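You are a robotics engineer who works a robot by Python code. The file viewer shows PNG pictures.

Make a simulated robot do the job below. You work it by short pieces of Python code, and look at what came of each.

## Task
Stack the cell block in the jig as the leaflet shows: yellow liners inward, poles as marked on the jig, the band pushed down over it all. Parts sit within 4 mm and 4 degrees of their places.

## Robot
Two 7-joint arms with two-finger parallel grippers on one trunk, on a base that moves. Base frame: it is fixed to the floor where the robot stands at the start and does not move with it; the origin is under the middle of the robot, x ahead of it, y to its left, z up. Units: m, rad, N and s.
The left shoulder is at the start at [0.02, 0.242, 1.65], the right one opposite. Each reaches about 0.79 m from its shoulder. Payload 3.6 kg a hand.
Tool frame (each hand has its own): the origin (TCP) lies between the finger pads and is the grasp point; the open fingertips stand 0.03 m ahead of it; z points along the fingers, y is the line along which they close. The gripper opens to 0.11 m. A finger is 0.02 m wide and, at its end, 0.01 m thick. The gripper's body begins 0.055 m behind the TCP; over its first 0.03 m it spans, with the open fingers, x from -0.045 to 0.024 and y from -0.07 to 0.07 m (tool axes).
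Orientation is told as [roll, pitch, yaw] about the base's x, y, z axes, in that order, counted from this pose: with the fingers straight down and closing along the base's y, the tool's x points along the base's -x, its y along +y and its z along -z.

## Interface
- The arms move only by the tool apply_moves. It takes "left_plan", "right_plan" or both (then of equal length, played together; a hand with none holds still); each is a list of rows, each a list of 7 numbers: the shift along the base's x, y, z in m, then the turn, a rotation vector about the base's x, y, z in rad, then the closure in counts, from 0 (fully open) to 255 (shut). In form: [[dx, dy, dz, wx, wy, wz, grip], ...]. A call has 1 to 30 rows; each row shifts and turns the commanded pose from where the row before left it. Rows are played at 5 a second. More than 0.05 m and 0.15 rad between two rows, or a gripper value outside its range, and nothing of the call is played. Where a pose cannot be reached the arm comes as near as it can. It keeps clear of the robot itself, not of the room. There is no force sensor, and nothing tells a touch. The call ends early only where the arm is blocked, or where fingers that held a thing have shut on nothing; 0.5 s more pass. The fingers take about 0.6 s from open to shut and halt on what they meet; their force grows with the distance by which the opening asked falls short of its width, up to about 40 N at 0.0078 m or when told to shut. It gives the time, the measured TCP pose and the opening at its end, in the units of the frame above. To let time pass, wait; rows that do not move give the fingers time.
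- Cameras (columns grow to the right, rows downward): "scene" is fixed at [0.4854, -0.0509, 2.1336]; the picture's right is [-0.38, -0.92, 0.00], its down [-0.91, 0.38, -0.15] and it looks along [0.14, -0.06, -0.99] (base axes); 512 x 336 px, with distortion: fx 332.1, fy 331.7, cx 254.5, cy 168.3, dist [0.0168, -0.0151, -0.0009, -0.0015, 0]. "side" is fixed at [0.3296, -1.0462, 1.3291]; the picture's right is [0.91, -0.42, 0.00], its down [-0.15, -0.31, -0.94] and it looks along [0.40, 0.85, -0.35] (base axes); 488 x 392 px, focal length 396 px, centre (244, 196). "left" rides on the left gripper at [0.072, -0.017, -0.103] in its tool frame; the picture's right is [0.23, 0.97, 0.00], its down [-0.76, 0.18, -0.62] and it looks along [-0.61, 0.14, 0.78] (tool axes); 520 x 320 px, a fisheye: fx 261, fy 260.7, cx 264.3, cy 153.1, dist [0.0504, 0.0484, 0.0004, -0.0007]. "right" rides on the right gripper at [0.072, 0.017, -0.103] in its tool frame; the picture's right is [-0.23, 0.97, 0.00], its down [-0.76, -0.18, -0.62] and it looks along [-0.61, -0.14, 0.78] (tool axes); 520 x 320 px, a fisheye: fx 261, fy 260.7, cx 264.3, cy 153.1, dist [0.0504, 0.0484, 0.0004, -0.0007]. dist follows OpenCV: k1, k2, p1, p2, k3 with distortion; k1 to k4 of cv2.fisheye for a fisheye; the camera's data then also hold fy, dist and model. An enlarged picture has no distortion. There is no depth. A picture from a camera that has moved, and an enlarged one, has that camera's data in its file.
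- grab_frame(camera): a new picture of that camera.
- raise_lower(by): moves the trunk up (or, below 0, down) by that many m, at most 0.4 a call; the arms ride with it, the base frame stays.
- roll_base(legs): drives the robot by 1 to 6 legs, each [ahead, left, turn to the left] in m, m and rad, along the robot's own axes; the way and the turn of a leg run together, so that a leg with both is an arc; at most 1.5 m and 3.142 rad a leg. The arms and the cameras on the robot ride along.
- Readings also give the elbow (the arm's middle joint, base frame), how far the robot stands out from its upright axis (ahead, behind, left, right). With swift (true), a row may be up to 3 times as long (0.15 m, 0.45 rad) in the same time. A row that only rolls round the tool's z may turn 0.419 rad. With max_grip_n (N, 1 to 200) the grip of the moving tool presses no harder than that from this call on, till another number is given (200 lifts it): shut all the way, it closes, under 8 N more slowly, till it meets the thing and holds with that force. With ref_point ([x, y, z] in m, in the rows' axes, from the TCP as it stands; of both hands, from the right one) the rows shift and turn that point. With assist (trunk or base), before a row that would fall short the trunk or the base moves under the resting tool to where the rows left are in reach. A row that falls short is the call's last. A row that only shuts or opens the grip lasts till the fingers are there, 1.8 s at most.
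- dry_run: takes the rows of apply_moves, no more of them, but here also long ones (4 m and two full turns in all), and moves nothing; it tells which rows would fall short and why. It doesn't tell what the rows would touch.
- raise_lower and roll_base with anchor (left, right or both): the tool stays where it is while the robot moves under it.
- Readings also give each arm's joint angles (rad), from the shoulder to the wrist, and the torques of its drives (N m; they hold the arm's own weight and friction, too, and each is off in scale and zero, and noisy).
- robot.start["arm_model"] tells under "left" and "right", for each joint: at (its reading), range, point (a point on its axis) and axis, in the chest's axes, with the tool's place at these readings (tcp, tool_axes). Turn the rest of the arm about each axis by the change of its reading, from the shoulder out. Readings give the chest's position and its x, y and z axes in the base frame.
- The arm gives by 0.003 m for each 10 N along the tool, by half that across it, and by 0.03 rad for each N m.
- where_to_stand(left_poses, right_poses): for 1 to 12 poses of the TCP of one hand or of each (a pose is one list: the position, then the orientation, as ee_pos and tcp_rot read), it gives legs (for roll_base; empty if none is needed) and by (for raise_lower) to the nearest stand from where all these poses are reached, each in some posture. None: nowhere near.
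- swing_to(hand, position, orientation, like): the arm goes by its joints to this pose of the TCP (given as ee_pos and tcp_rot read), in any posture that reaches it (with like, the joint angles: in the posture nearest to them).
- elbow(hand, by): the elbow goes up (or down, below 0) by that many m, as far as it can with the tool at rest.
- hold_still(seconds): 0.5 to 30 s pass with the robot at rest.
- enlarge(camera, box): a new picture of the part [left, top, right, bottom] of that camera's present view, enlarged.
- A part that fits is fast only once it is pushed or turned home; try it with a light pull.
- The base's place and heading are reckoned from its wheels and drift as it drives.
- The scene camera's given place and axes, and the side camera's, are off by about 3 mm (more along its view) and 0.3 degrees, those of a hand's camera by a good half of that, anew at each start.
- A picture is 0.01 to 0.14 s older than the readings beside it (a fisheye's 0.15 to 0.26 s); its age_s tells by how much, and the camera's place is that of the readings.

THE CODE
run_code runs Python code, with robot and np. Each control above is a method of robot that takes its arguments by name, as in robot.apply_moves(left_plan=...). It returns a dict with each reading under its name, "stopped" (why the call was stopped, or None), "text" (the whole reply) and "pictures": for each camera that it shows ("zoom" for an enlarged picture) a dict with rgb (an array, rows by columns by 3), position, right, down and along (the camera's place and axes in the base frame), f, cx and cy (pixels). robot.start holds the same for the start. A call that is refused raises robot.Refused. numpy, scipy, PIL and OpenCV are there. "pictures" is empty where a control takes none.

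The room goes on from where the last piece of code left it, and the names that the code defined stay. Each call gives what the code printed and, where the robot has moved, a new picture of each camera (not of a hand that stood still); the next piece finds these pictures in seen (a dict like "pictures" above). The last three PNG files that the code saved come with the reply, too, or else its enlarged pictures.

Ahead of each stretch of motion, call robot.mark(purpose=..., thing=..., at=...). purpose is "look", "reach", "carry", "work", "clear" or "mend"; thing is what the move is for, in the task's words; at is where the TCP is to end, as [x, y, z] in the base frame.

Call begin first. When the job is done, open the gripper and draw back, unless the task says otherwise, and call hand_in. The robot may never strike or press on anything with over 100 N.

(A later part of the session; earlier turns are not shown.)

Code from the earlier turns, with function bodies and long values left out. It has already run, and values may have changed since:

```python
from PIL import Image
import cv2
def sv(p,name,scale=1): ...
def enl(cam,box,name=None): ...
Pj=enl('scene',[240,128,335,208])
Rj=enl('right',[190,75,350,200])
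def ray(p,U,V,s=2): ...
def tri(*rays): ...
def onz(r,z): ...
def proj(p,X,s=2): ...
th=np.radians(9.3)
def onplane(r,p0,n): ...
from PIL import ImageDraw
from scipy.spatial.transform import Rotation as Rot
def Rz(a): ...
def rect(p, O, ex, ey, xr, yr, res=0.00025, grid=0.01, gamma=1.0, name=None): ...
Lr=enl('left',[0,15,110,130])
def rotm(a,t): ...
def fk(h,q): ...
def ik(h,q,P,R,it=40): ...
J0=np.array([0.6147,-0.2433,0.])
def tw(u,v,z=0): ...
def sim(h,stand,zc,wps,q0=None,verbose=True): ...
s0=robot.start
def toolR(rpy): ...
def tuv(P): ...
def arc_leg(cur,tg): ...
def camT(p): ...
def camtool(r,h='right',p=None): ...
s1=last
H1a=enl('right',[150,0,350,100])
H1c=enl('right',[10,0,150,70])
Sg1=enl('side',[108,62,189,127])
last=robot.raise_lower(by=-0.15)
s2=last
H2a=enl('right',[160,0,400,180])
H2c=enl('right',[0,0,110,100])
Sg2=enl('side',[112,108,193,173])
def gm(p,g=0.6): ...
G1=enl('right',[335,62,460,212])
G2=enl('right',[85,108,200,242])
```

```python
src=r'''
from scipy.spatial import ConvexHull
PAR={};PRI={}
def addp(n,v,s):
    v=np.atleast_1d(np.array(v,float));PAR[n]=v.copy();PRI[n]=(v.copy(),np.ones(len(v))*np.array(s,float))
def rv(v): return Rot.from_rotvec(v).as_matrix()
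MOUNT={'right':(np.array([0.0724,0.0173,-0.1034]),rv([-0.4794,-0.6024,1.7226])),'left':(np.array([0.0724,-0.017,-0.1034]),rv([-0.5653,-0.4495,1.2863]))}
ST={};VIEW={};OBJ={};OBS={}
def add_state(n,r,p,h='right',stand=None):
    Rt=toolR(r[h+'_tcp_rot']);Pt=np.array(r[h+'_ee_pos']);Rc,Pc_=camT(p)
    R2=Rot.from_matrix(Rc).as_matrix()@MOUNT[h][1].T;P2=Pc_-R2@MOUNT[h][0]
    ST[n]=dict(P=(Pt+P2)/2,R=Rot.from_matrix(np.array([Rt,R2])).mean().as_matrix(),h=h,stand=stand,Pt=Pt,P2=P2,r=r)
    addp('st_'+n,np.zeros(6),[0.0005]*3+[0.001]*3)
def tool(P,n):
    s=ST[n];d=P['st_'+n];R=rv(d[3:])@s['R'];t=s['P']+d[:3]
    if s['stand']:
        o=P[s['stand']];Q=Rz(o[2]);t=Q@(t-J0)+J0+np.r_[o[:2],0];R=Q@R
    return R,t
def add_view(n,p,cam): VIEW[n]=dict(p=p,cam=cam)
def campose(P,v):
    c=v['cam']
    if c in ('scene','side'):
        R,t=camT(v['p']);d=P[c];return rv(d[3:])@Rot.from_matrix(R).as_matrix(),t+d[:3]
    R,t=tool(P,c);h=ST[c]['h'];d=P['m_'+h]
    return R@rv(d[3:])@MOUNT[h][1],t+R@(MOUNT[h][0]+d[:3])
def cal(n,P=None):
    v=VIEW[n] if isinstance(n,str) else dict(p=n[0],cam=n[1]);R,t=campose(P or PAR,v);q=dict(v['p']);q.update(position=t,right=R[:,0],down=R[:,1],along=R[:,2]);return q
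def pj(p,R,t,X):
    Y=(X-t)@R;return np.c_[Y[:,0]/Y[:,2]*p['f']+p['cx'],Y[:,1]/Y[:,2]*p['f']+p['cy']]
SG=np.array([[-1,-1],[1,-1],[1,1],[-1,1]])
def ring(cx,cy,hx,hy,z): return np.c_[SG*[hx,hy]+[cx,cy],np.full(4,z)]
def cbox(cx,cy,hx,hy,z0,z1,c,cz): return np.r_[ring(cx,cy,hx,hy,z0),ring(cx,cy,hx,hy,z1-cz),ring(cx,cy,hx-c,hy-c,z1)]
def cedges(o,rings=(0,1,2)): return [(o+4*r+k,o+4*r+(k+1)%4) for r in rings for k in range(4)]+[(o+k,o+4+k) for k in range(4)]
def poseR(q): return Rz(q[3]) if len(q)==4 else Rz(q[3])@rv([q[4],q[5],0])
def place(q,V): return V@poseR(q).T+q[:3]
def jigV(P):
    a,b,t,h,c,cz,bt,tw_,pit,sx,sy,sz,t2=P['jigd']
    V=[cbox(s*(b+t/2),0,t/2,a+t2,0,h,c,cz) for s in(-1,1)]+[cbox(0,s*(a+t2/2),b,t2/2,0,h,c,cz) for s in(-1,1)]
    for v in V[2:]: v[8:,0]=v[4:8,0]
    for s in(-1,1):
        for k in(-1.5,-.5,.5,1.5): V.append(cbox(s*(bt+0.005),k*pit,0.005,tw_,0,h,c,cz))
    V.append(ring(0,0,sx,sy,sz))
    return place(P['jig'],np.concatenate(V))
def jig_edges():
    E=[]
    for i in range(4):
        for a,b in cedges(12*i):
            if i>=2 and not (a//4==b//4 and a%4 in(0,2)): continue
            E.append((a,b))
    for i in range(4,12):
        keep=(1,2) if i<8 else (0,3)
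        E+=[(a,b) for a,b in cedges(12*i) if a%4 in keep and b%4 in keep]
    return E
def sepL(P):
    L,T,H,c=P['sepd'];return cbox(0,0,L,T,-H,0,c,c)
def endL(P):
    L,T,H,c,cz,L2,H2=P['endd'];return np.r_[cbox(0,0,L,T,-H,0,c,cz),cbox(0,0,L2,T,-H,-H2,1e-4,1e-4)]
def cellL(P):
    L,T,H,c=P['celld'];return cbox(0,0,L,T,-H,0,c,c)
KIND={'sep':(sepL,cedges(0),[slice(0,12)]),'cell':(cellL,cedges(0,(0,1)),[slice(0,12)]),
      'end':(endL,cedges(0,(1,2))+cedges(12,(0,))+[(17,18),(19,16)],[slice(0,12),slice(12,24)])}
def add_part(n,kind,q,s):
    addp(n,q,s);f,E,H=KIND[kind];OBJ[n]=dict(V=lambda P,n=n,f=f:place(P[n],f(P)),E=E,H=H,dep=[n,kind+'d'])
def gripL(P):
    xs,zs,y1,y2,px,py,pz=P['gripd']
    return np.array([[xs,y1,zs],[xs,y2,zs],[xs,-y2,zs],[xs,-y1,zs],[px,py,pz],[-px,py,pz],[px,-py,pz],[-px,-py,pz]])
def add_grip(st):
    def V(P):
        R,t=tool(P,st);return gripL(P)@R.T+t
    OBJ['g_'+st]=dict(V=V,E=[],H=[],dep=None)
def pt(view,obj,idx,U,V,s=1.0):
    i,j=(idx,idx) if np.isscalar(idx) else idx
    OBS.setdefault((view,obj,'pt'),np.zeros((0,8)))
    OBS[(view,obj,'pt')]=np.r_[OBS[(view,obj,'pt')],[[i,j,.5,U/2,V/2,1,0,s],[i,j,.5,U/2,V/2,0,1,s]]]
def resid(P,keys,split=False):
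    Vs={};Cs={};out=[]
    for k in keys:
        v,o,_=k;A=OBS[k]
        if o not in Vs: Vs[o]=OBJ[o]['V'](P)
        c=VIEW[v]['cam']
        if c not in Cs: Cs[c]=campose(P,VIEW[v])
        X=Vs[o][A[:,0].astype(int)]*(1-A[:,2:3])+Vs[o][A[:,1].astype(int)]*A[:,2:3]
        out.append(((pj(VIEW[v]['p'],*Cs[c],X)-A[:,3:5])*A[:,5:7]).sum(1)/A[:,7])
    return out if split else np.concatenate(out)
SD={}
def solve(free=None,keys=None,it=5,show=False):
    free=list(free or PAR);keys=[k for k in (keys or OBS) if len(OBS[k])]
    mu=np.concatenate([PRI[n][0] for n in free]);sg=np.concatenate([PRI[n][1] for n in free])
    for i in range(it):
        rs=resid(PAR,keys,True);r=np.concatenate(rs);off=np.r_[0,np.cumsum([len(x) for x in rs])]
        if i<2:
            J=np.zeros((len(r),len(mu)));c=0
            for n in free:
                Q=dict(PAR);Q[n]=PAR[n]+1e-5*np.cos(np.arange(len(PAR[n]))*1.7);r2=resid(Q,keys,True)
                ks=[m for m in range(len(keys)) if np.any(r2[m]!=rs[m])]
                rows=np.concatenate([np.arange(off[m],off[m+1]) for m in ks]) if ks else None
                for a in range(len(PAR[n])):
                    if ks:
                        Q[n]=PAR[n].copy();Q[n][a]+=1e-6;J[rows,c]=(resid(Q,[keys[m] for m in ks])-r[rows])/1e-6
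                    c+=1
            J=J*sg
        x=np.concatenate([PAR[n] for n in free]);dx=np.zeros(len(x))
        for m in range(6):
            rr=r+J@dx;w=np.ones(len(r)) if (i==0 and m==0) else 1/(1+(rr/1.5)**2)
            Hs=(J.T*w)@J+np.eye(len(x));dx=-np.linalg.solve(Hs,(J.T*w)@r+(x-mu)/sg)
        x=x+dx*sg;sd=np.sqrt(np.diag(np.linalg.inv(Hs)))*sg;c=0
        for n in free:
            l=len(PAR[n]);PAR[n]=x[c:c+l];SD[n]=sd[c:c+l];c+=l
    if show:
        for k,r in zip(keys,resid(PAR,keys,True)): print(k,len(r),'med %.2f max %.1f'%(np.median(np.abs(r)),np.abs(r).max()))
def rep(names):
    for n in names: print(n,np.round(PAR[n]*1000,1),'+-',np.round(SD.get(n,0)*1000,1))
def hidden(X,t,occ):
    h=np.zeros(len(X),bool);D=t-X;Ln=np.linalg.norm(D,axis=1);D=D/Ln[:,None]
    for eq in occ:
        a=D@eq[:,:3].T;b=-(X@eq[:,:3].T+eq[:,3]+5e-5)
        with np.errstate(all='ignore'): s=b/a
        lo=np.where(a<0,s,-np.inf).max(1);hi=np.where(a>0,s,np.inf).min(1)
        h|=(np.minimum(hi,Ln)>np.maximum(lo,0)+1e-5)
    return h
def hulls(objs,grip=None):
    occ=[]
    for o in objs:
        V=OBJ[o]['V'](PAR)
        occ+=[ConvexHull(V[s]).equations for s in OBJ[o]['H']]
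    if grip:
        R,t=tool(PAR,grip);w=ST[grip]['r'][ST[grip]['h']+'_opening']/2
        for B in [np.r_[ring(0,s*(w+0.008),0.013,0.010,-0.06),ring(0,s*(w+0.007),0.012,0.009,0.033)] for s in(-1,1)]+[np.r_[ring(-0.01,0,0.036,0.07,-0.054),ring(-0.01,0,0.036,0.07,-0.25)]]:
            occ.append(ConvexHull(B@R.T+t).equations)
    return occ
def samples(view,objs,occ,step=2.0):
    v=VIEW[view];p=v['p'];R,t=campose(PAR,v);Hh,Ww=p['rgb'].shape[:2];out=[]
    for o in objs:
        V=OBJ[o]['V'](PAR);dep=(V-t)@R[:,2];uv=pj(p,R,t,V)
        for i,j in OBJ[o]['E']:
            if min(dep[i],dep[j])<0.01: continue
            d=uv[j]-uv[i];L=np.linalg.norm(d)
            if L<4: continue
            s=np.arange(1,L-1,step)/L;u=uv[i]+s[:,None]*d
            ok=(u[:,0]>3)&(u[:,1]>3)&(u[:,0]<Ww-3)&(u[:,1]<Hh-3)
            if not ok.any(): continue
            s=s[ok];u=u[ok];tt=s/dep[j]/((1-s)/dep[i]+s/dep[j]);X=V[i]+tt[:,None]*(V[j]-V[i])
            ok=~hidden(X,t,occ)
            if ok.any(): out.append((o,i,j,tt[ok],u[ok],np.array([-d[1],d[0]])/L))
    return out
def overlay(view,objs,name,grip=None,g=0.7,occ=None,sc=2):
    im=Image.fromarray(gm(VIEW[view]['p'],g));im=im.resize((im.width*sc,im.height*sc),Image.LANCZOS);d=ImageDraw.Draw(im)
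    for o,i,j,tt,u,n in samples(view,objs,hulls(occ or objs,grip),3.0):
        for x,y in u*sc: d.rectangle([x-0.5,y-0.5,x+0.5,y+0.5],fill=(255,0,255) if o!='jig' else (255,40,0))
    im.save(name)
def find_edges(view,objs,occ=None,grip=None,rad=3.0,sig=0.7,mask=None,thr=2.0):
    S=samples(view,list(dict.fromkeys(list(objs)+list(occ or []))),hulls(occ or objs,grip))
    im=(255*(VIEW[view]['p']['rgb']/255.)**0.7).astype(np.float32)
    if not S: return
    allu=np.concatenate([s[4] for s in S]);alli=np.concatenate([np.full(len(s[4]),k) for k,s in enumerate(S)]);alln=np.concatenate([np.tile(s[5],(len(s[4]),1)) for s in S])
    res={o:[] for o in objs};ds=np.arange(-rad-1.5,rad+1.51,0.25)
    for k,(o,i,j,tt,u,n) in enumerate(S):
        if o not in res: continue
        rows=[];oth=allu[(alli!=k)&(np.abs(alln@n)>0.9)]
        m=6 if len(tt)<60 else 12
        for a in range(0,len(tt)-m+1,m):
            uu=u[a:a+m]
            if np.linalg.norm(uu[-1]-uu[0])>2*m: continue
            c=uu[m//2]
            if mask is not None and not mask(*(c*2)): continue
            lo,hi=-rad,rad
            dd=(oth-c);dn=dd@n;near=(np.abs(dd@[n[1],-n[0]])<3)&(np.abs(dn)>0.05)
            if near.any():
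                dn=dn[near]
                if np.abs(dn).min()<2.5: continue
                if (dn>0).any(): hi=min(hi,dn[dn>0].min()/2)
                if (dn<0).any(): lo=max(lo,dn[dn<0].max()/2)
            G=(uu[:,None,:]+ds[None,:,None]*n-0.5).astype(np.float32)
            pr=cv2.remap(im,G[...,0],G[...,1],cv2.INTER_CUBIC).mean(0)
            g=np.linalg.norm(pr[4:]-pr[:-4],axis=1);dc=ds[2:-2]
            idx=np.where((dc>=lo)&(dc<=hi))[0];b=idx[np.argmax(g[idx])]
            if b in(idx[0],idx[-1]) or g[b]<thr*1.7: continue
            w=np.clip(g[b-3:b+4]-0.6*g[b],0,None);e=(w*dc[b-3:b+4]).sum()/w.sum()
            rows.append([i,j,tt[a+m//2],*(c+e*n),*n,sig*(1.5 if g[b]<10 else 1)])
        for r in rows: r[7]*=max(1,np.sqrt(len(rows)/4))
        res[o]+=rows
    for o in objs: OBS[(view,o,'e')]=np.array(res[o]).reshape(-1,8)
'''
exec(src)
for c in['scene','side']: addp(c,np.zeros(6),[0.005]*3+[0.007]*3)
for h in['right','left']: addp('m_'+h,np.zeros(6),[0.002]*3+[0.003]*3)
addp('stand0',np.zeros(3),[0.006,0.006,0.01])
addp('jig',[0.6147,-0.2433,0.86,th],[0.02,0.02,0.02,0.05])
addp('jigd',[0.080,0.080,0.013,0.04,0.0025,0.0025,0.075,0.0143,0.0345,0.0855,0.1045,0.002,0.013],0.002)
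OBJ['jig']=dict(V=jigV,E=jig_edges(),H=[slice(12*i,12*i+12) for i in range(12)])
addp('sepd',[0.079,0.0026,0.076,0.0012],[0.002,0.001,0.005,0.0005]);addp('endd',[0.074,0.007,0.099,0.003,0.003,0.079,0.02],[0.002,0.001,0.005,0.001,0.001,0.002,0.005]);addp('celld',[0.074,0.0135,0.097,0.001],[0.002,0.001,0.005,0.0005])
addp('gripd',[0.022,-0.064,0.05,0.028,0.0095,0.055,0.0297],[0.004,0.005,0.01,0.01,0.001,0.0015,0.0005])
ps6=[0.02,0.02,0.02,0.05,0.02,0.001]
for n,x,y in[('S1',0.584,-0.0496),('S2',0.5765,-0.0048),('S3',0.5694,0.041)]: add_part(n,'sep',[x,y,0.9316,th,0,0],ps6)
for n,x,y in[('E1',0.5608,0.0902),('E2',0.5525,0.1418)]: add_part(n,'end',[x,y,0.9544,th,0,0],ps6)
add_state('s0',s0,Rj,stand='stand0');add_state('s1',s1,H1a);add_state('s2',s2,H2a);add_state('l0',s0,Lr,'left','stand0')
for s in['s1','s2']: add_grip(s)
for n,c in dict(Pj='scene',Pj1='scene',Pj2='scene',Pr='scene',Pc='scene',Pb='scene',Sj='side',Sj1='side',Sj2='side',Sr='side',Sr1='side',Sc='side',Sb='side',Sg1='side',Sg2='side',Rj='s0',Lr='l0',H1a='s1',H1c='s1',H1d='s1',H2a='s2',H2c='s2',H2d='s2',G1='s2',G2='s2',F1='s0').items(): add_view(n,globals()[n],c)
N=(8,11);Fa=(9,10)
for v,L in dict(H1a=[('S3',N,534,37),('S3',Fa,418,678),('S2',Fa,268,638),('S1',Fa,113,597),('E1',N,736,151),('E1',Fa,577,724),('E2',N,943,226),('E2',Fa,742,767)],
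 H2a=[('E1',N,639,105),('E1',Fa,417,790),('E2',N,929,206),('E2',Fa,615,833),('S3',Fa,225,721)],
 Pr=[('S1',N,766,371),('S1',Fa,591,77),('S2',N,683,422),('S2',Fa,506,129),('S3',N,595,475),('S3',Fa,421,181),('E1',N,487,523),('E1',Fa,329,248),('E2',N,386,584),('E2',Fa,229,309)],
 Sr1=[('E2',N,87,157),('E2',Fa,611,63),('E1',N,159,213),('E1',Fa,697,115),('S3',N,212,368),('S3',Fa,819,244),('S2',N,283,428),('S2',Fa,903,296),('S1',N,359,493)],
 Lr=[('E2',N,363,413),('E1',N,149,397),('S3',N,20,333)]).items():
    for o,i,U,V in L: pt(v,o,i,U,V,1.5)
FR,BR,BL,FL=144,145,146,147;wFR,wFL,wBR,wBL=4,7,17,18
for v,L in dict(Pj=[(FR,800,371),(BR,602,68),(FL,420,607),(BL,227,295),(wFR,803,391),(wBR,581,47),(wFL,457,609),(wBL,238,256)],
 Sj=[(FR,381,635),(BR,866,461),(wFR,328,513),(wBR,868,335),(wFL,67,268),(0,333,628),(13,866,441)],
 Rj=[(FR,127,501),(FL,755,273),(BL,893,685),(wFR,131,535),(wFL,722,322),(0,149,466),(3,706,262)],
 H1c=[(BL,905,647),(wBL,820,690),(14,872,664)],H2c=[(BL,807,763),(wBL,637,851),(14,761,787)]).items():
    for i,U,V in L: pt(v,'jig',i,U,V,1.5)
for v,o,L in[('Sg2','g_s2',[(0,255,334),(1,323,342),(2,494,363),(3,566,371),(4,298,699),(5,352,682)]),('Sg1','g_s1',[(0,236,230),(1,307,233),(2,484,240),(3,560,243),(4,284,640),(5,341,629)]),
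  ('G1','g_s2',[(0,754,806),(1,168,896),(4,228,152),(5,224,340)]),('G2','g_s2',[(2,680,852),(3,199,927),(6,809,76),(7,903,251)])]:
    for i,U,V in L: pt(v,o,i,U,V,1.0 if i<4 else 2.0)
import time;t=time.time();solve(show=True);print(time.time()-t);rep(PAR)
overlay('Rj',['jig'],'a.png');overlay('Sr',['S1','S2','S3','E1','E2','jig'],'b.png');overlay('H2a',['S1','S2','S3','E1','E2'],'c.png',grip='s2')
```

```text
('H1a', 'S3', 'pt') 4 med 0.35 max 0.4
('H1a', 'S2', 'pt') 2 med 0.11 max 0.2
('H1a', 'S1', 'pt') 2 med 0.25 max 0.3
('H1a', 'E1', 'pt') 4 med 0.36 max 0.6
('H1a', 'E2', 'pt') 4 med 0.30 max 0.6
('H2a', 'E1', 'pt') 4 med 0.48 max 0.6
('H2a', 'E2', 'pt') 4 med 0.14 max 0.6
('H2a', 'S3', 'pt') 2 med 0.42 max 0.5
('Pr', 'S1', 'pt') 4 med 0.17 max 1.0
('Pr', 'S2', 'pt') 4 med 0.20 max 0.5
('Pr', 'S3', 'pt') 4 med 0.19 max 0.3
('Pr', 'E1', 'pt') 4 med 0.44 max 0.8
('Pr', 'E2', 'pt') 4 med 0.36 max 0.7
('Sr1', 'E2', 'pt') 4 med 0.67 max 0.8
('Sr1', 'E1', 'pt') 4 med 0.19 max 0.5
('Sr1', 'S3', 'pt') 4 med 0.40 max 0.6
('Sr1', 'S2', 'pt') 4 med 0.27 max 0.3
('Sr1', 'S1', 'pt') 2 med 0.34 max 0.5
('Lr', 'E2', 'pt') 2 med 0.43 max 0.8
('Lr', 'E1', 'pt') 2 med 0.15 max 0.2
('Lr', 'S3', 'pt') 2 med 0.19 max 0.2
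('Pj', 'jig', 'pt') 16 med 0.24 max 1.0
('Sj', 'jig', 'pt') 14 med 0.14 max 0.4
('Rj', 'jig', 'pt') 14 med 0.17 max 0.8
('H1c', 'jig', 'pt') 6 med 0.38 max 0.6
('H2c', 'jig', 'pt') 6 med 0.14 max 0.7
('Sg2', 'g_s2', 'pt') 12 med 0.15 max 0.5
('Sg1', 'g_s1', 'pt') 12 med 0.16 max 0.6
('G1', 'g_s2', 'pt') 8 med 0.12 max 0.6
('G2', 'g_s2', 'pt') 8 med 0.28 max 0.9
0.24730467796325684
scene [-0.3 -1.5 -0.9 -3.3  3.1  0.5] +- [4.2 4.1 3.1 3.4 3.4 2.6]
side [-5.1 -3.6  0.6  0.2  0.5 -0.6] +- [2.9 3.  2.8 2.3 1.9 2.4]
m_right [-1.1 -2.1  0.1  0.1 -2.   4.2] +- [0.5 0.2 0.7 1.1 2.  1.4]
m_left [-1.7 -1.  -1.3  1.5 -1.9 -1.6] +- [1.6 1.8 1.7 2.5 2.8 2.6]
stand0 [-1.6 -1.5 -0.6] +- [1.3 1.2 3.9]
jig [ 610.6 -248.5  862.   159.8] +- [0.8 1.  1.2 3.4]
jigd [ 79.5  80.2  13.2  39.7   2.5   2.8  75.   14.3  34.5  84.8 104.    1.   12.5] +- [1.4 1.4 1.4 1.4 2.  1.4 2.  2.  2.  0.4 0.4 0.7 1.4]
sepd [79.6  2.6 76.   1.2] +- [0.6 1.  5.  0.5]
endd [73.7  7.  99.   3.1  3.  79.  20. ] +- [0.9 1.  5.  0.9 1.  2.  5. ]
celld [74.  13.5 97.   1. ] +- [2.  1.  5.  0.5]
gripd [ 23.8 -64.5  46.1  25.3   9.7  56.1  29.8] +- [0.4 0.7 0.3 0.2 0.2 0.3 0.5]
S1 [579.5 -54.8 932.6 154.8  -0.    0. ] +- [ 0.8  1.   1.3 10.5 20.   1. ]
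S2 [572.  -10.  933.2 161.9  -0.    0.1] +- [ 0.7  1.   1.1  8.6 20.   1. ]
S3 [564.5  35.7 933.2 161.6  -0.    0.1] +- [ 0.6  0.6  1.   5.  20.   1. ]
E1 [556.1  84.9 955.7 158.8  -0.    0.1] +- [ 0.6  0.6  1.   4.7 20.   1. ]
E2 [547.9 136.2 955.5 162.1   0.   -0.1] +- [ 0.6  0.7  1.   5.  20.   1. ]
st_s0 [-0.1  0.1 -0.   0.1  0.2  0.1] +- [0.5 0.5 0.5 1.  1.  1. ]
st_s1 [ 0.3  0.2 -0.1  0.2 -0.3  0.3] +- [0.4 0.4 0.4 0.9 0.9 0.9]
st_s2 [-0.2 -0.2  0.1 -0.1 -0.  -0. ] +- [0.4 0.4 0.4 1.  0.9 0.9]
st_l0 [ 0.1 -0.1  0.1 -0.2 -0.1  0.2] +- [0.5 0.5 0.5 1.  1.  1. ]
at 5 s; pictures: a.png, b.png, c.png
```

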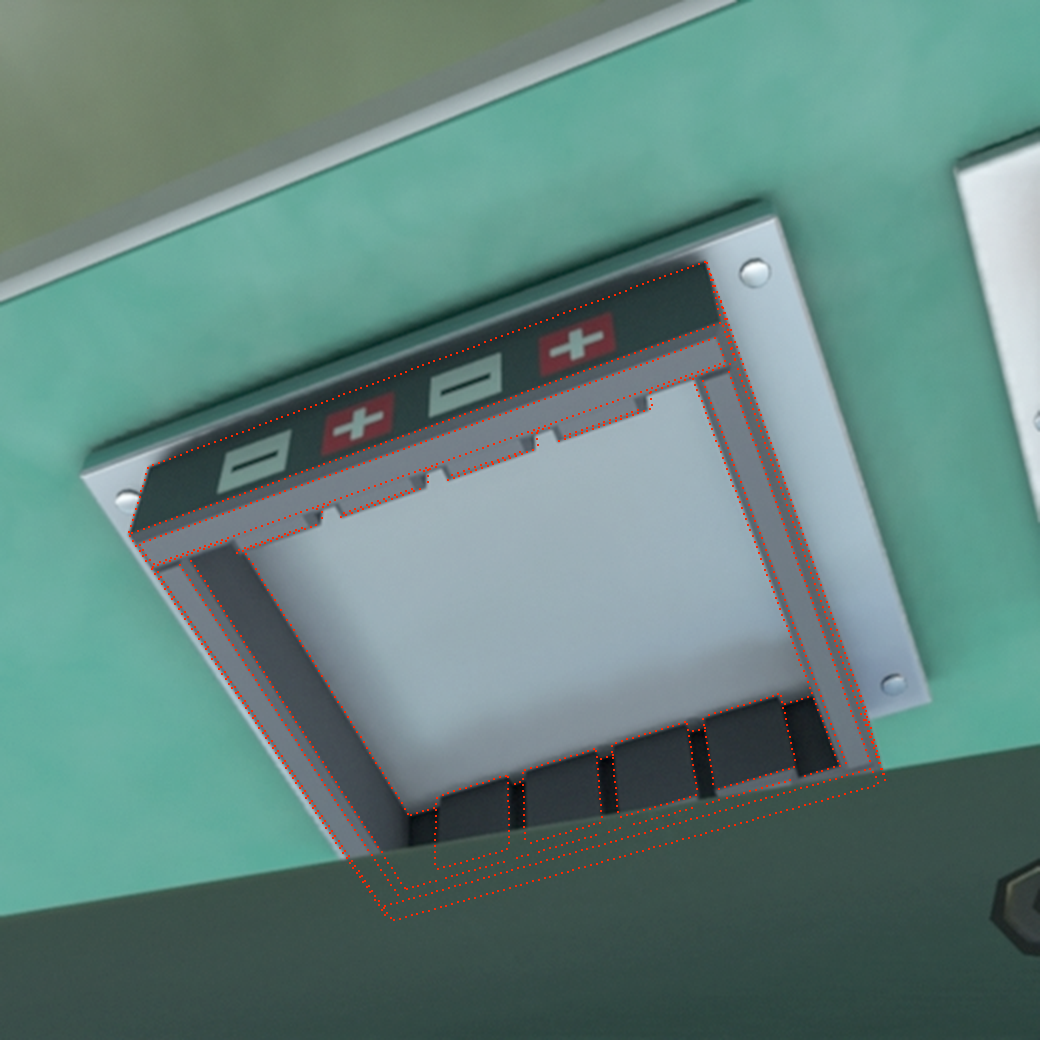

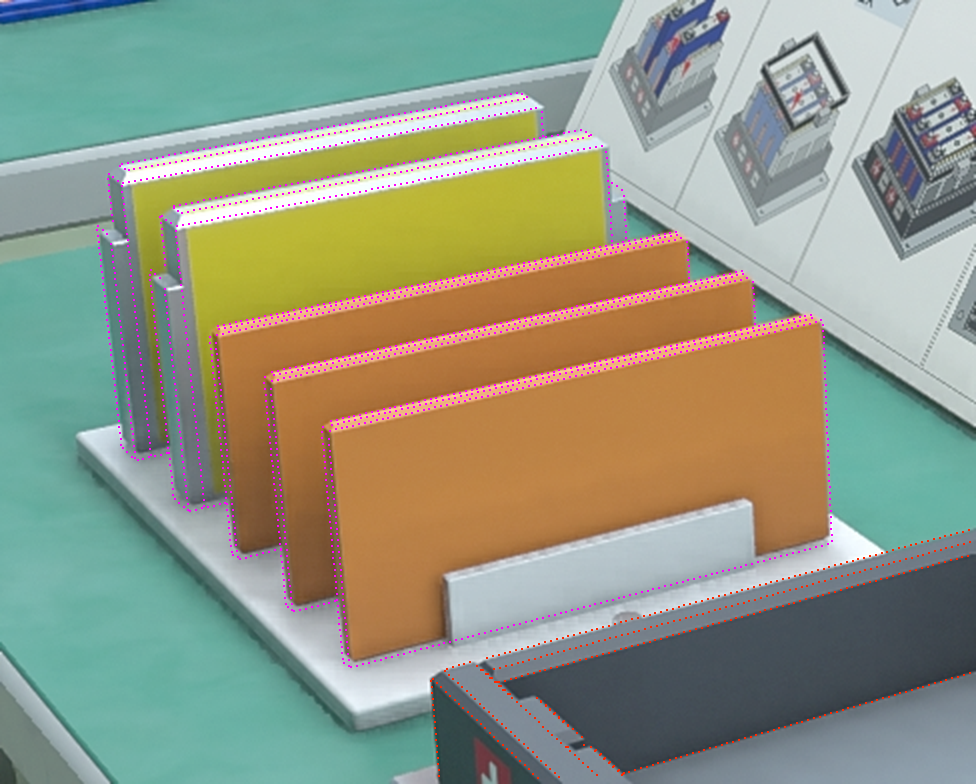

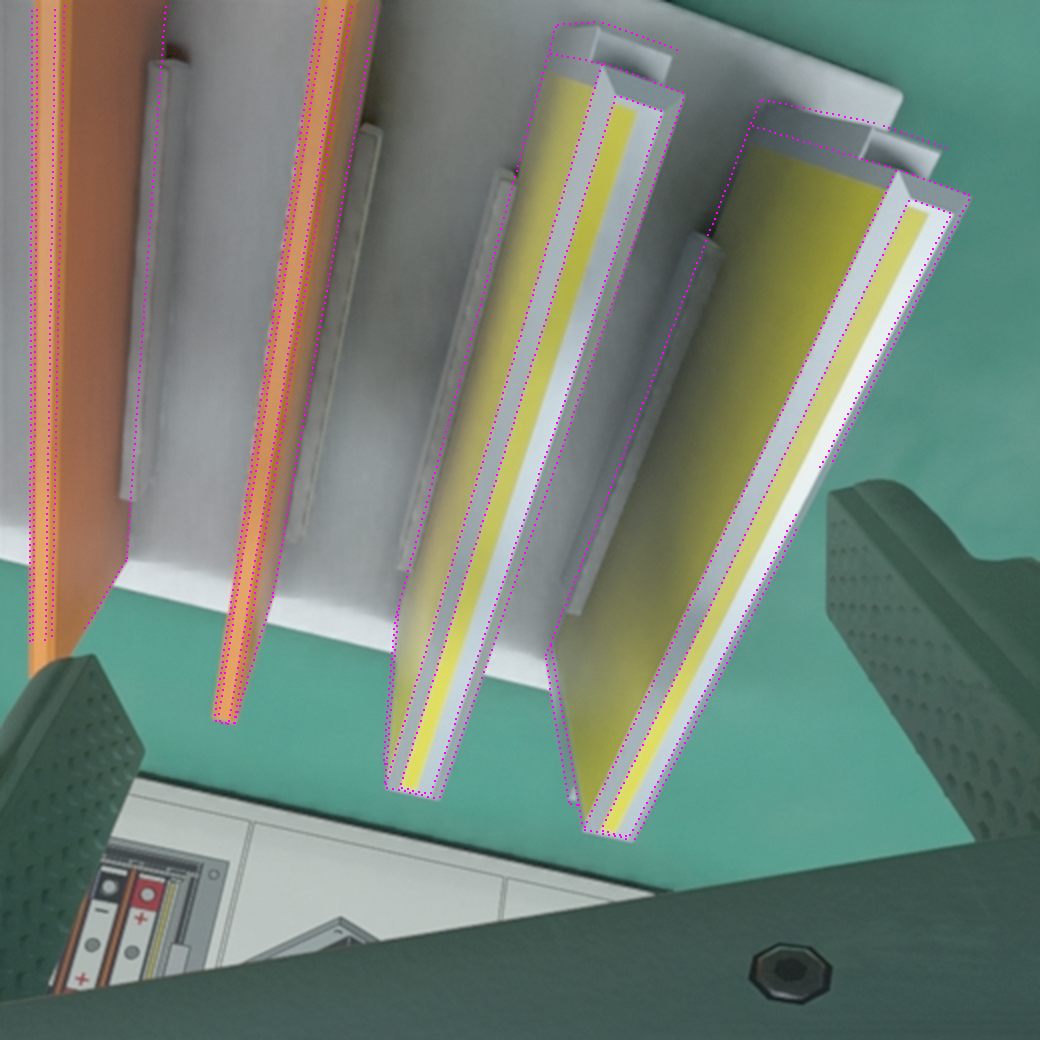

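```python
PAR['endd'][2]=0.096;PAR['endd'][6]=0.0235;PAR['sepd'][2]=0.074
RK=['S1','S2','S3','E1','E2']
for rad in[3.0,2.0]:
    for v in['Pj','Pj1','Pj2','Sj','Sj1','Sj2']: find_edges(v,['jig'],rad=rad)
    for v,g in[('Rj','s0'),('H1c','s1'),('H2c','s2')]: find_edges(v,['jig'],grip=g,rad=rad)
    for v,g in[('H1a','s1'),('H2a','s2'),('Lr','l0'),('Sr',None),('Sr1',None),('Pr',None)]: find_edges(v,RK,occ=RK+['jig'],grip=g,rad=rad)
    solve(show=(rad==2.0) and False)
rep(PAR)
for k,r in zip(OBS,resid(PAR,list(OBS),True)):
    if k[2]=='e' and len(r): print(k,len(r),'med %.2f'%np.median(np.abs(r)),end='; ')
overlay('Sj1',['jig'],'a.png');overlay('H2c',['jig'],'b.png')
```

```text
scene [-0.6 -0.3 -2.1 -4.3  3.  -2.5] +- [2.2 2.1 2.1 1.7 1.8 1.4]
side [-6.9 -3.3  2.1 -1.1  1.6 -2.4] +- [1.6 2.2 0.9 0.5 0.4 1.3]
m_right [-1.6 -2.2  0.2  0.7  0.4  4.6] +- [0.4 0.1 0.7 0.7 0.9 1.2]
m_left [-1.1 -0.6 -0.5  1.7 -2.9 -1.7] +- [1.3 1.4 1.1 1.4 1.5 1.8]
stand0 [-2.2 -1.6 -3.2] +- [0.9 0.9 1.6]
jig [ 609.9 -249.   861.7  157.8] +- [0.6 0.7 0.9 1.4]
jigd [ 79.8  79.7  14.2  39.8   2.4   2.7  74.7  13.9  34.2  84.9 103.9   1.2  12.1] +- [0.2 0.2 0.1 0.1 0.  0.1 0.2 0.1 0.1 0.4 0.4 0.5 0.1]
sepd [79.   3.  74.4  1.5] +- [0.2 0.  0.2 0. ]
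endd [74.   7.2 96.8  3.   3.2 78.8 22.5] +- [0.2 0.  0.3 0.1 0.1 0.2 0.4]
celld [74.  13.5 97.   1. ] +- [2.  1.  5.  0.5]
gripd [ 23.7 -64.5  45.9  25.2   9.7  56.   29.7] +- [0.4 0.6 0.2 0.1 0.2 0.3 0.5]
S1 [578.9 -55.6 932.7 157.9   0.6   0. ] +- [0.5 0.5 0.8 2.3 2.9 0.9]
S2 [571.7 -10.1 932.7 158.2  -2.3   0.1] +- [0.5 0.4 0.8 1.7 2.3 0.8]
S3 [564.5  35.4 932.6 158.2   2.9  -0.2] +- [0.5 0.4 0.8 1.7 1.9 0.9]
E1 [556.6  84.7 954.8 157.7   5.1   0. ] +- [0.5 0.4 0.8 1.7 1.6 0.8]
E2 [548.4 136.1 954.7 158.5   7.3   0.2] +- [0.5 0.5 0.8 1.7 1.7 0.8]
st_s0 [-0.1  0.   0.3 -0.2 -0.2 -0.1] +- [0.5 0.5 0.4 0.9 0.9 1. ]
st_s1 [ 0.4  0.6 -0.3 -0.4  0.   0.4] +- [0.4 0.4 0.3 0.7 0.7 0.7]
st_s2 [-0.3 -0.5  0.  -0.1 -0.   0. ] +- [0.4 0.4 0.4 0.7 0.8 0.7]
st_l0 [ 0.1 -0.   0.  -0.2 -0.3  0.2] +- [0.5 0.5 0.5 1.  1.  1. ]
('Pj', 'jig', 'e') 121 med 0.12; ('Pj1', 'jig', 'e') 190 med 0.11; ('Pj2', 'jig', 'e') 165 med 0.09; ('Sj', 'jig', 'e') 177 med 0.13; ('Sj1', 'jig', 'e') 188 med 0.16; ('Sj2', 'jig', 'e') 133 med 0.17; ('Rj', 'jig', 'e') 98 med 0.09; ('H1c', 'jig', 'e') 155 med 0.10; ('H2c', 'jig', 'e') 165 med 0.09; ('H1a', 'S1', 'e') 37 med 0.10; ('H1a', 'S2', 'e') 40 med 0.13; ('H1a', 'S3', 'e') 57 med 0.14; ('H1a', 'E1', 'e') 66 med 0.18; ('H1a', 'E2', 'e') 64 med 0.15; ('H2a', 'S2', 'e') 45 med 0.07; ('H2a', 'S3', 'e') 69 med 0.11; ('H2a', 'E1', 'e') 81 med 0.21; ('H2a', 'E2', 'e') 85 med 0.14; ('Lr', 'S1', 'e') 23 med 0.35; ('Lr', 'S2', 'e') 29 med 0.29; ('Lr', 'S3', 'e') 43 med 0.22; ('Lr', 'E1', 'e') 54 med 0.21; ('Lr', 'E2', 'e') 64 med 0.19; ('Sr', 'S1', 'e') 44 med 0.11; ('Sr', 'S2', 'e') 29 med 0.08; ('Sr', 'S3', 'e') 27 med 0.13; ('Sr', 'E1', 'e') 50 med 0.18; ('Sr', 'E2', 'e') 44 med 0.12; ('Sr1', 'S1', 'e') 55 med 0.10; ('Sr1', 'S2', 'e') 39 med 0.17; ('Sr1', 'S3',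 'e') 26 med 0.12; ('Sr1', 'E1', 'e') 57 med 0.13; ('Sr1', 'E2', 'e') 53 med 0.10; ('Pr', 'S3', 'e') 6 med 0.63; ('Pr', 'E1', 'e') 29 med 0.12; ('Pr', 'E2', 'e') 32 med 0.35;
at 5 s; pictures: a.png, b.png
```

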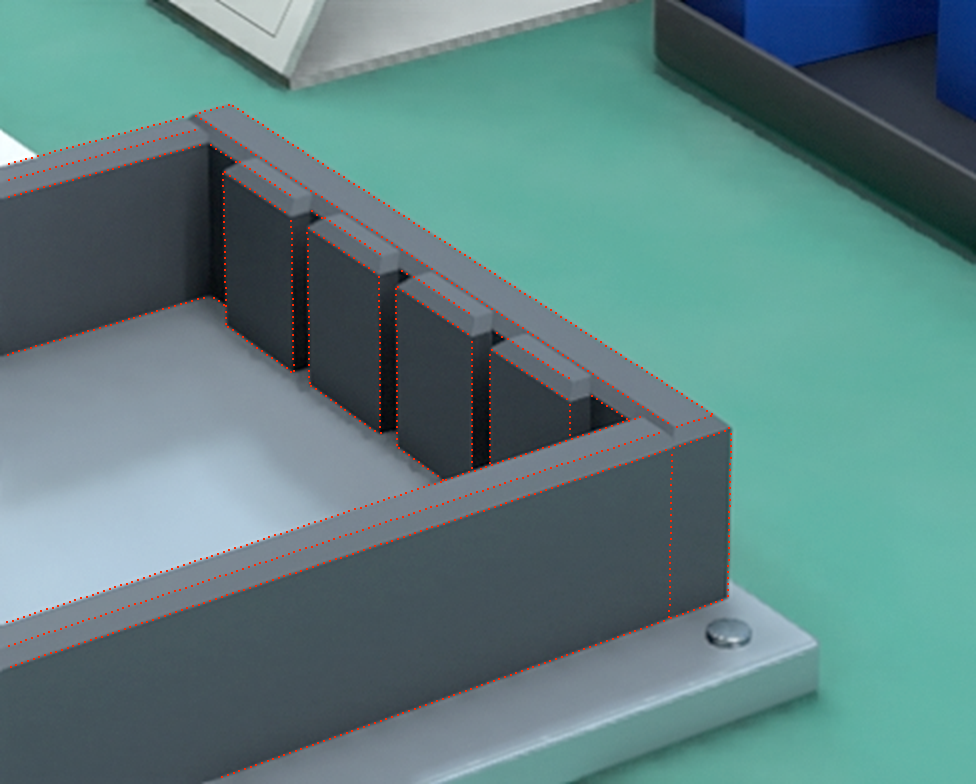

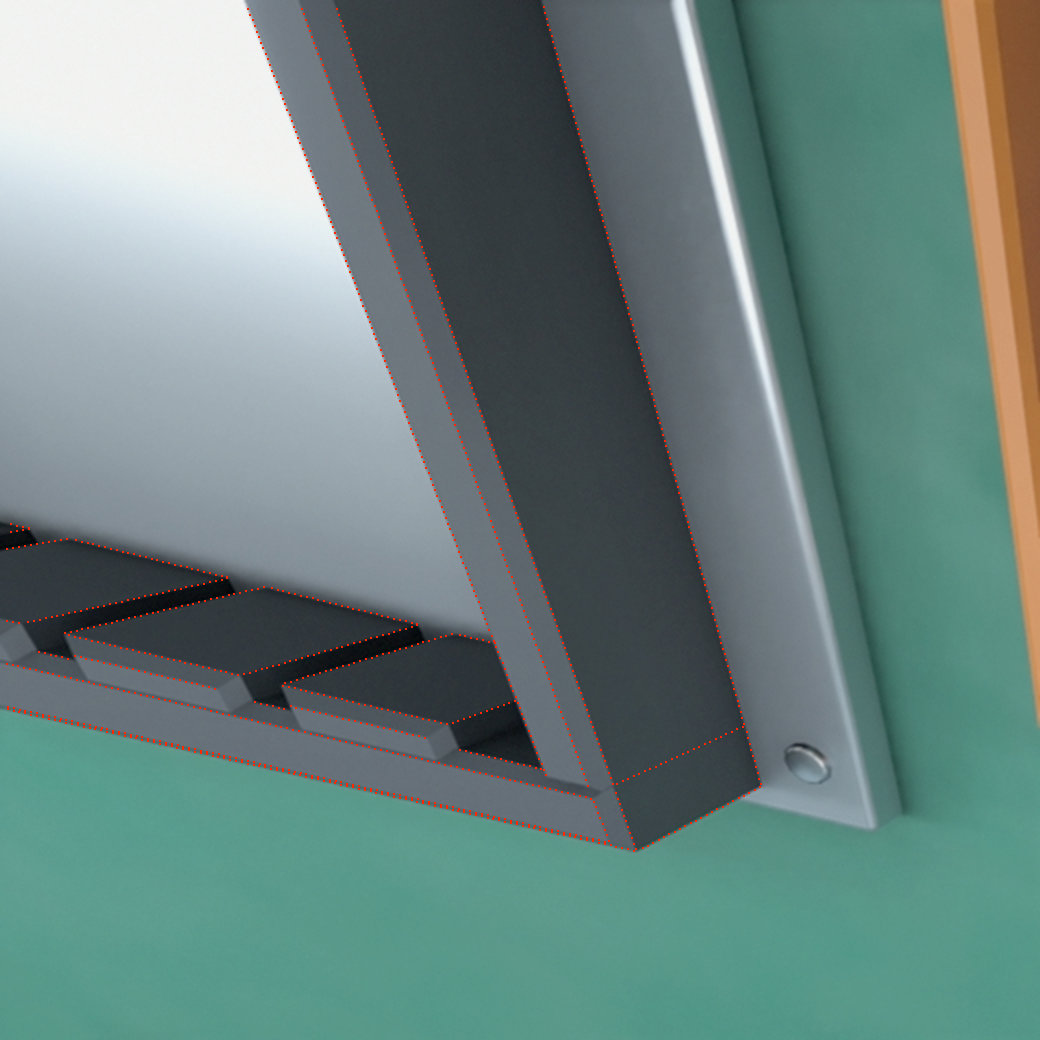

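```python
def cnt(w): return float(np.clip(round(255*(1-w/0.11)),0,255))
CMD={}
def sync(h,r,w=None):
    CMD[h]=np.r_[r[h+'_ee_pos'],r[h+'_tcp_rot'][2],r[h+'_tcp_rot'][0]*0,r[h+'_tcp_rot'][1]*0,CMD[h][6] if w is None else w]
sync('right',last,0.11);sync('left',last,0.11);CMD['right'][:3]=tool(PAR,'s2')[1]
# pose: x,y,z,yaw,tilt about base x,tilt about base y,opening
def W(p,yaw,w,tilt=(0,0),v=0.04,blend=0.0): return dict(q=np.r_[p,yaw,tilt,w],v=v,b=blend)
def path(q0,wps):
    Q=[np.array(q0)]+[w['q'] for w in wps];pts=[Q[0]];vs=[wps[0]['v']]
    def line(a,b,v):
        for s in np.linspace(0,1,60)[1:]: pts.append(a+(b-a)*s);vs.append(v)
    for k,w in enumerate(wps):
        a,b=Q[k],Q[k+1]
        if w['b']>0 and k+1<len(wps):
            c=Q[k+2];b1=w['b'];b2=w.get('b2',b1)
            p1=b+(a-b)*min(0.5,b1/np.linalg.norm((a-b)[:3]));p2=b+(c-b)*min(0.5,b2/np.linalg.norm((c-b)[:3]))
            line(pts[-1],p1,w['v'])
            for s in np.linspace(0,1,30)[1:]: pts.append((1-s)**2*p1+2*s*(1-s)*b+s*s*p2);vs.append(w['v']*(1-s)+s*wps[k+1]['v'])
        else: line(pts[-1],b,w['v'])
    P=np.array(pts);d=np.diff(P,axis=0);ds=np.linalg.norm(d[:,:3],axis=1);da=np.linalg.norm(d[:,3:6],axis=1)
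    S=np.cumsum(ds)-ds/2;v=np.minimum(np.array(vs[1:]),np.sqrt(2*0.018*np.minimum(S,ds.sum()-S))+0.002)
    T=np.r_[0,np.cumsum(np.maximum(np.maximum(ds/v,da/0.145),np.abs(d[:,6])/0.03)+1e-9)];n=max(1,int(np.ceil(T[-1])))
    return np.array([np.interp(np.linspace(0,T[-1],n+1),T,P[:,i]) for i in range(7)]).T
def oriQ(q): return Rot.from_rotvec([q[4],q[5],0])*Rot.from_euler('z',q[3])
def rows_of(P): return [[*map(float,b[:3]-a[:3]),*map(float,(oriQ(b)*oriQ(a).inv()).as_rotvec()),cnt(b[6])] for a,b in zip(P[:-1],P[1:])]
LOG=[]
def brief(r,h='right'):
    print('t',r['time'],'stop',r['stopped'],'pos',r[h+'_ee_pos'],'rot',r[h+'_tcp_rot'],'open',r[h+'_opening'],'err mm',np.round((np.array(r[h+'_ee_pos'])-CMD[h][:3])*1000,1),'\n   q',r[h+'_joint angles'],'tq',r[h+'_joint torques'],'chest z',r['chest position'][2])
def go(wps,h='right',dry=False,**kw):
    global last
    P=path(CMD[h],wps);rows=rows_of(P)
    if dry:
        if len(rows)>30: rows=rows_of(P[np.round(np.linspace(0,len(P)-1,31)).astype(int)])
        print(len(P)-1,robot.dry_run(**{h+'_plan':rows})['text']);return
    for k in range(0,len(rows),30):
        last=robot.apply_moves(**{h+'_plan':rows[k:k+30]},**kw);CMD[h]=P[min(k+30,len(rows))].copy()
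        LOG.append((h,CMD[h].copy(),{a:b for a,b in last.items() if a!='pictures'}))
        if last['stopped']: brief(last,h);print(last['text']);raise RuntimeError('stopped')
    brief(last,h);return last
def grip(w,h='right',**kw):
    global last
    last=robot.apply_moves(**{h+'_plan':[[0,0,0,0,0,0,cnt(w)]]},**kw);CMD[h][6]=w;brief(last,h);return last
e=PAR['E1'];Y=0.158
wp=[W([e[0],e[1],1.0],Y,0.038,blend=0.008),W([e[0],e[1],e[2]-0.003],Y,0.038,v=0.02)]
go(wp,dry=True)
robot.mark(purpose='reach',thing='left end plate with yellow liner',at=[float(x) for x in wp[-1]['q'][:3]])
go(wp)
assert np.abs(np.array(last['right_ee_pos'])-CMD['right'][:3]).max()<0.003
grip(0)
```

```text
7 every row is in reach
t 6.7 stop None pos [0.558, 0.0843, 0.9507] rot [-0.001, -0.004, 0.161] open 0.0382 err mm [ 1.4 -0.4 -1.1] 
   q [0.127, 0.059, -0.244, 1.384, 0.642, -1.792, 1.286] tq [8.81, -0.91, 0.38, 6.57, -0.03, 0.04, -0.04] chest z 1.4997
t 7.2 stop None pos [0.5582, 0.0844, 0.9504] rot [-0.001, -0.004, 0.159] open 0.0136 err mm [ 1.6 -0.3 -1.4] 
   q [0.127, 0.059, -0.244, 1.381, 0.642, -1.791, 1.286] tq [9.4, -1.67, 0.41, 6.29, 0.08, 0.06, -0.05] chest z 1.4997
at 7 s; pictures: scene, right, side
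```

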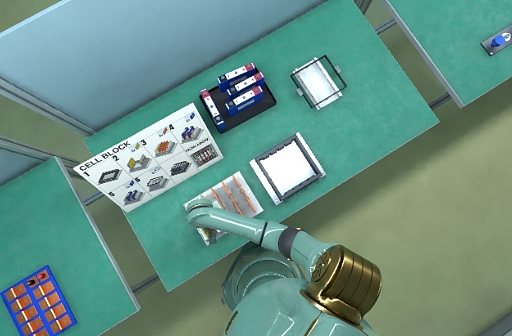

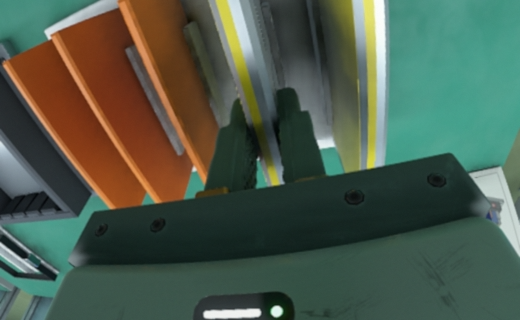

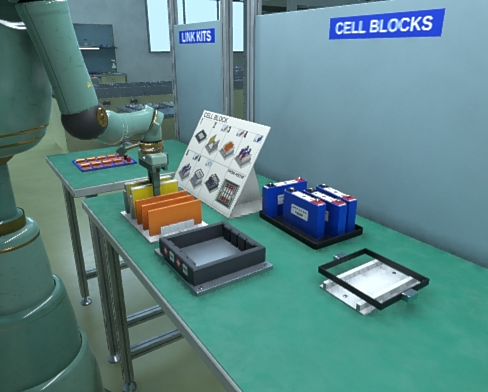

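```python
def rawproj(p,X):
    X=np.atleast_2d(X)-p['position'];x,y,z=X@p['right'],X@p['down'],X@p['along']
    if p.get('model')=='fisheye':
        r=np.hypot(x,y);t=np.arctan2(r,z);k=p['dist'];td=t*(1+k[0]*t**2+k[1]*t**4+k[2]*t**6+k[3]*t**8);x,y=x/r*td,y/r*td
    else: x,y=x/z,y/z
    return np.c_[x*p['f']+p['cx'],y*p['f']+p['cy']]
def look(cam,X,m=3):
    p=robot.start['pictures'][cam] if cam in('scene','side') else robot.grab_frame(camera=cam)['pictures'][cam]
    uv=rawproj(p,X);Hh,Ww=p['rgb'].shape[:2]
    lo=np.clip(uv.min(0)-m,0,[Ww-20,Hh-20]);hi=np.clip(uv.max(0)+m,lo+20,[Ww,Hh])
    return enl(cam,[int(lo[0]),int(lo[1]),int(hi[0]),int(hi[1])])
def jp(u,v,z): return place(PAR['jig'],np.array([u,v,z]))
def JY(): return PAR['jig'][3]
# calibration views at the grasp
a=enl('right',[0,20,200,215]);b=enl('right',[300,0,420,165])
add_state('s3',last,a);add_view('H3a',a,'s3');add_view('H3b',b,'s3')
for rad in[3,2]:
    find_edges('H3a',['S1','S2','S3','jig'],occ=RK+['jig'],grip='s3',rad=rad);find_edges('H3b',['E2'],occ=RK,grip='s3',rad=rad);solve()
rep(['jig','m_right','st_s3','E1']);print(ST['s3']['Pt'],ST['s3']['P2'],tool(PAR,'s3')[1])
c=CMD['right'].copy();tg=jp(0,0.0725,0)
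off=c[:3]-PAR['E1'][:3]
zc=PAR['jig'][2]+0.04+0.010+0.098+off[2]
wp=[W([c[0],c[1],c[2]+0.105],Y,0,blend=0.02),W([tg[0]+off[0],tg[1]+off[1],c[2]+0.105],JY(),0,blend=0.03),W([tg[0]+off[0],tg[1]+off[1],zc],JY(),0,v=0.02)]
go(wp,dry=True)
robot.mark(purpose='carry',thing='left end plate with yellow liner',at=[float(tg[0]),float(tg[1]),float(zc-0.05)])
go(wp)
```

```text
jig [ 609.8 -249.2  861.6  157.3] +- [0.6 0.6 0.8 1.3]
m_right [-1.7 -2.1  0.2  1.1  0.6  4.7] +- [0.4 0.1 0.6 0.6 0.8 1.2]
st_s3 [ 0.  -0.1  0.  -1.  -0.   0.9] +- [0.3 0.3 0.3 0.6 0.8 0.6]
E1 [556.6  84.7 954.7 157.2   4.9  -0.1] +- [0.4 0.3 0.7 1.7 1.6 0.8]
[0.5582 0.0844 0.9504] [0.5551 0.0857 0.95  ] [0.5567 0.085  0.9502]
13 every row is in reach
t 10.3 stop None pos [0.598, -0.1787, 1.0068] rot [-0.001, -0.001, 0.158] open 0.0137 err mm [-0.4 -1.2  0.2] 
   q [-0.284, 0.269, 0.377, 1.82, 1.009, -1.998, 0.878] tq [4.38, 5.43, 2.79, 7.77, 0.0, -0.12, 0.04] chest z 1.4996
at 10 s; pictures: scene, right, side, 089_zoom.png, 090_zoom.png
```

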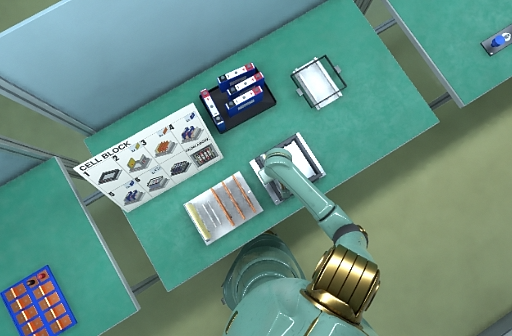

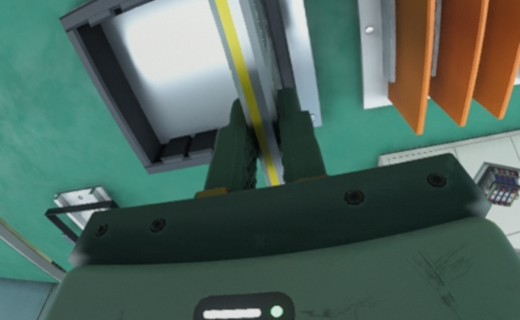

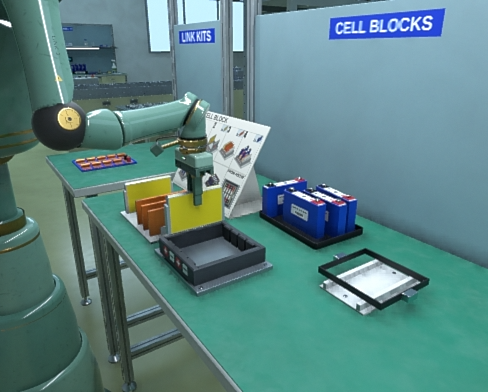

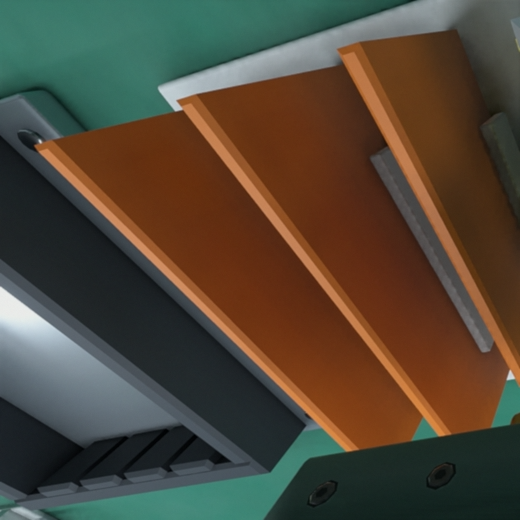

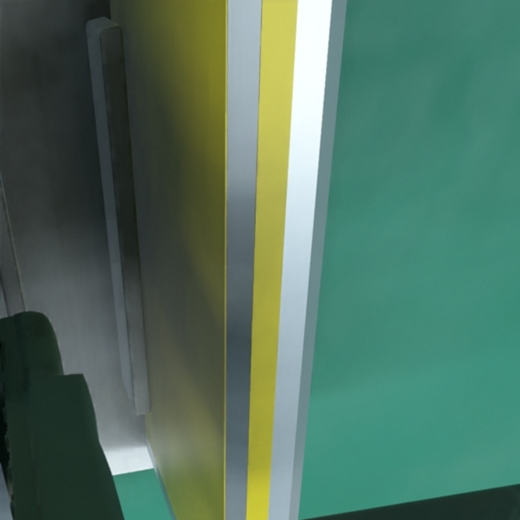

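```python
for n in PRI:
    if n.startswith('st_'): PRI[n][1][:3]=0.0007
NS=[10]
def injig(n):
    q=PAR[n];k=OBJ[n]['dep'][1];H=PAR[k][2];L=PAR[k][0]
    X=place(q,np.array([[0,0,0],[-L,0,-H],[L,0,-H]]));return (X-PAR['jig'][:3])@Rz(JY())
def newstate(h='right',stand=None):
    NS[0]+=1;s='s%d'%NS[0];p=robot.grab_frame(camera=h)['pictures'][h]
    add_state(s,last,p,h,stand);PRI['st_'+s][1][:3]=0.0007;return s
def measure(n,kind,off,static,flip=0,stand=None,cams=('side','scene'),full=True):
    s=newstate(stand=stand);R,t=tool(PAR,s);yaw=np.arctan2(-R[1,0],-R[0,0])+flip
    add_part(n,kind,[*(t-off),yaw,0,0],[0.003,0.003,0.003,0.02,0.02,0.02])
    V=OBJ[n]['V'](PAR);X=np.r_[V,V-[0,0,0.02]];vs=[]
    for c in cams: add_view(s+c,look(c,X),c);vs.append(s+c)
    for k,box in enumerate([[50,0,290,200],[200,0,460,190]]): add_view(s+'h%d'%k,enl('right',box),s);vs.append(s+'h%d'%k)
    return refit(n,s,vs,static,full)
def refit(n,s,vs,static,full=True):
    allo=[n]+static
    for rad in[6,4,2.5,2]:
        for v in vs: find_edges(v,allo if VIEW[v]['cam']==s else [n],occ=allo,grip=s,rad=rad)
        solve(free=[n,'st_'+s],keys=[k for k in OBS if k[0] in vs],it=3)
    if full: solve(it=3)
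    ks=[k for k in OBS if k[0] in vs and len(OBS[k])]
    print('; '.join('%s %s %d %.2f'%(k[0],k[1],len(r),np.median(np.abs(r))) for k,r in zip(ks,resid(PAR,ks,True))))
    rep([n,'jig','st_'+s]);print('in jig (top, bottom near, bottom far) mm\n',np.round(injig(n)*1000,1));print('tool',tool(PAR,s)[1],'cmd',CMD['right'])
    show=[vs[0],vs[1] if len(vs)>3 else vs[-1],vs[-2]]
    for v,f in zip(show,'abc'): overlay(v,allo,f+'.png',grip=s)
    return s,vs
measure('E1h','end',off,['jig','S1','S2','S3'])
```

```text
s11side E1h 58 0.42; s11scene E1h 27 0.56; s11h0 E1h 73 0.22; s11h0 jig 159 0.16; s11h1 E1h 71 0.21; s11h1 jig 50 0.10; s11h1 S1 38 0.09; s11h1 S2 21 0.14
E1h [ 598.1 -178.4 1011.3  157.6   -1.6    3.5] +- [0.5 0.5 0.7 1.7 1.2 1.2]
jig [ 609.4 -249.1  861.8  156.8] +- [0.5 0.5 0.8 1.2]
st_s11 [ 0.4  0.1 -0.8  0.1 -0.9  0.5] +- [0.4 0.5 0.4 0.7 0.7 0.6]
in jig (top, bottom near, bottom far) mm
 [[ -0.1  71.6 149.5]
 [-74.4  71.4  53.2]
 [ 73.5  71.5  52.7]]
tool [ 0.5984 -0.1785  1.0064] cmd [ 0.5984 -0.1775  1.0066  0.1573  0.      0.      0.    ]
at 10 s; pictures: a.png, b.png, c.png
```

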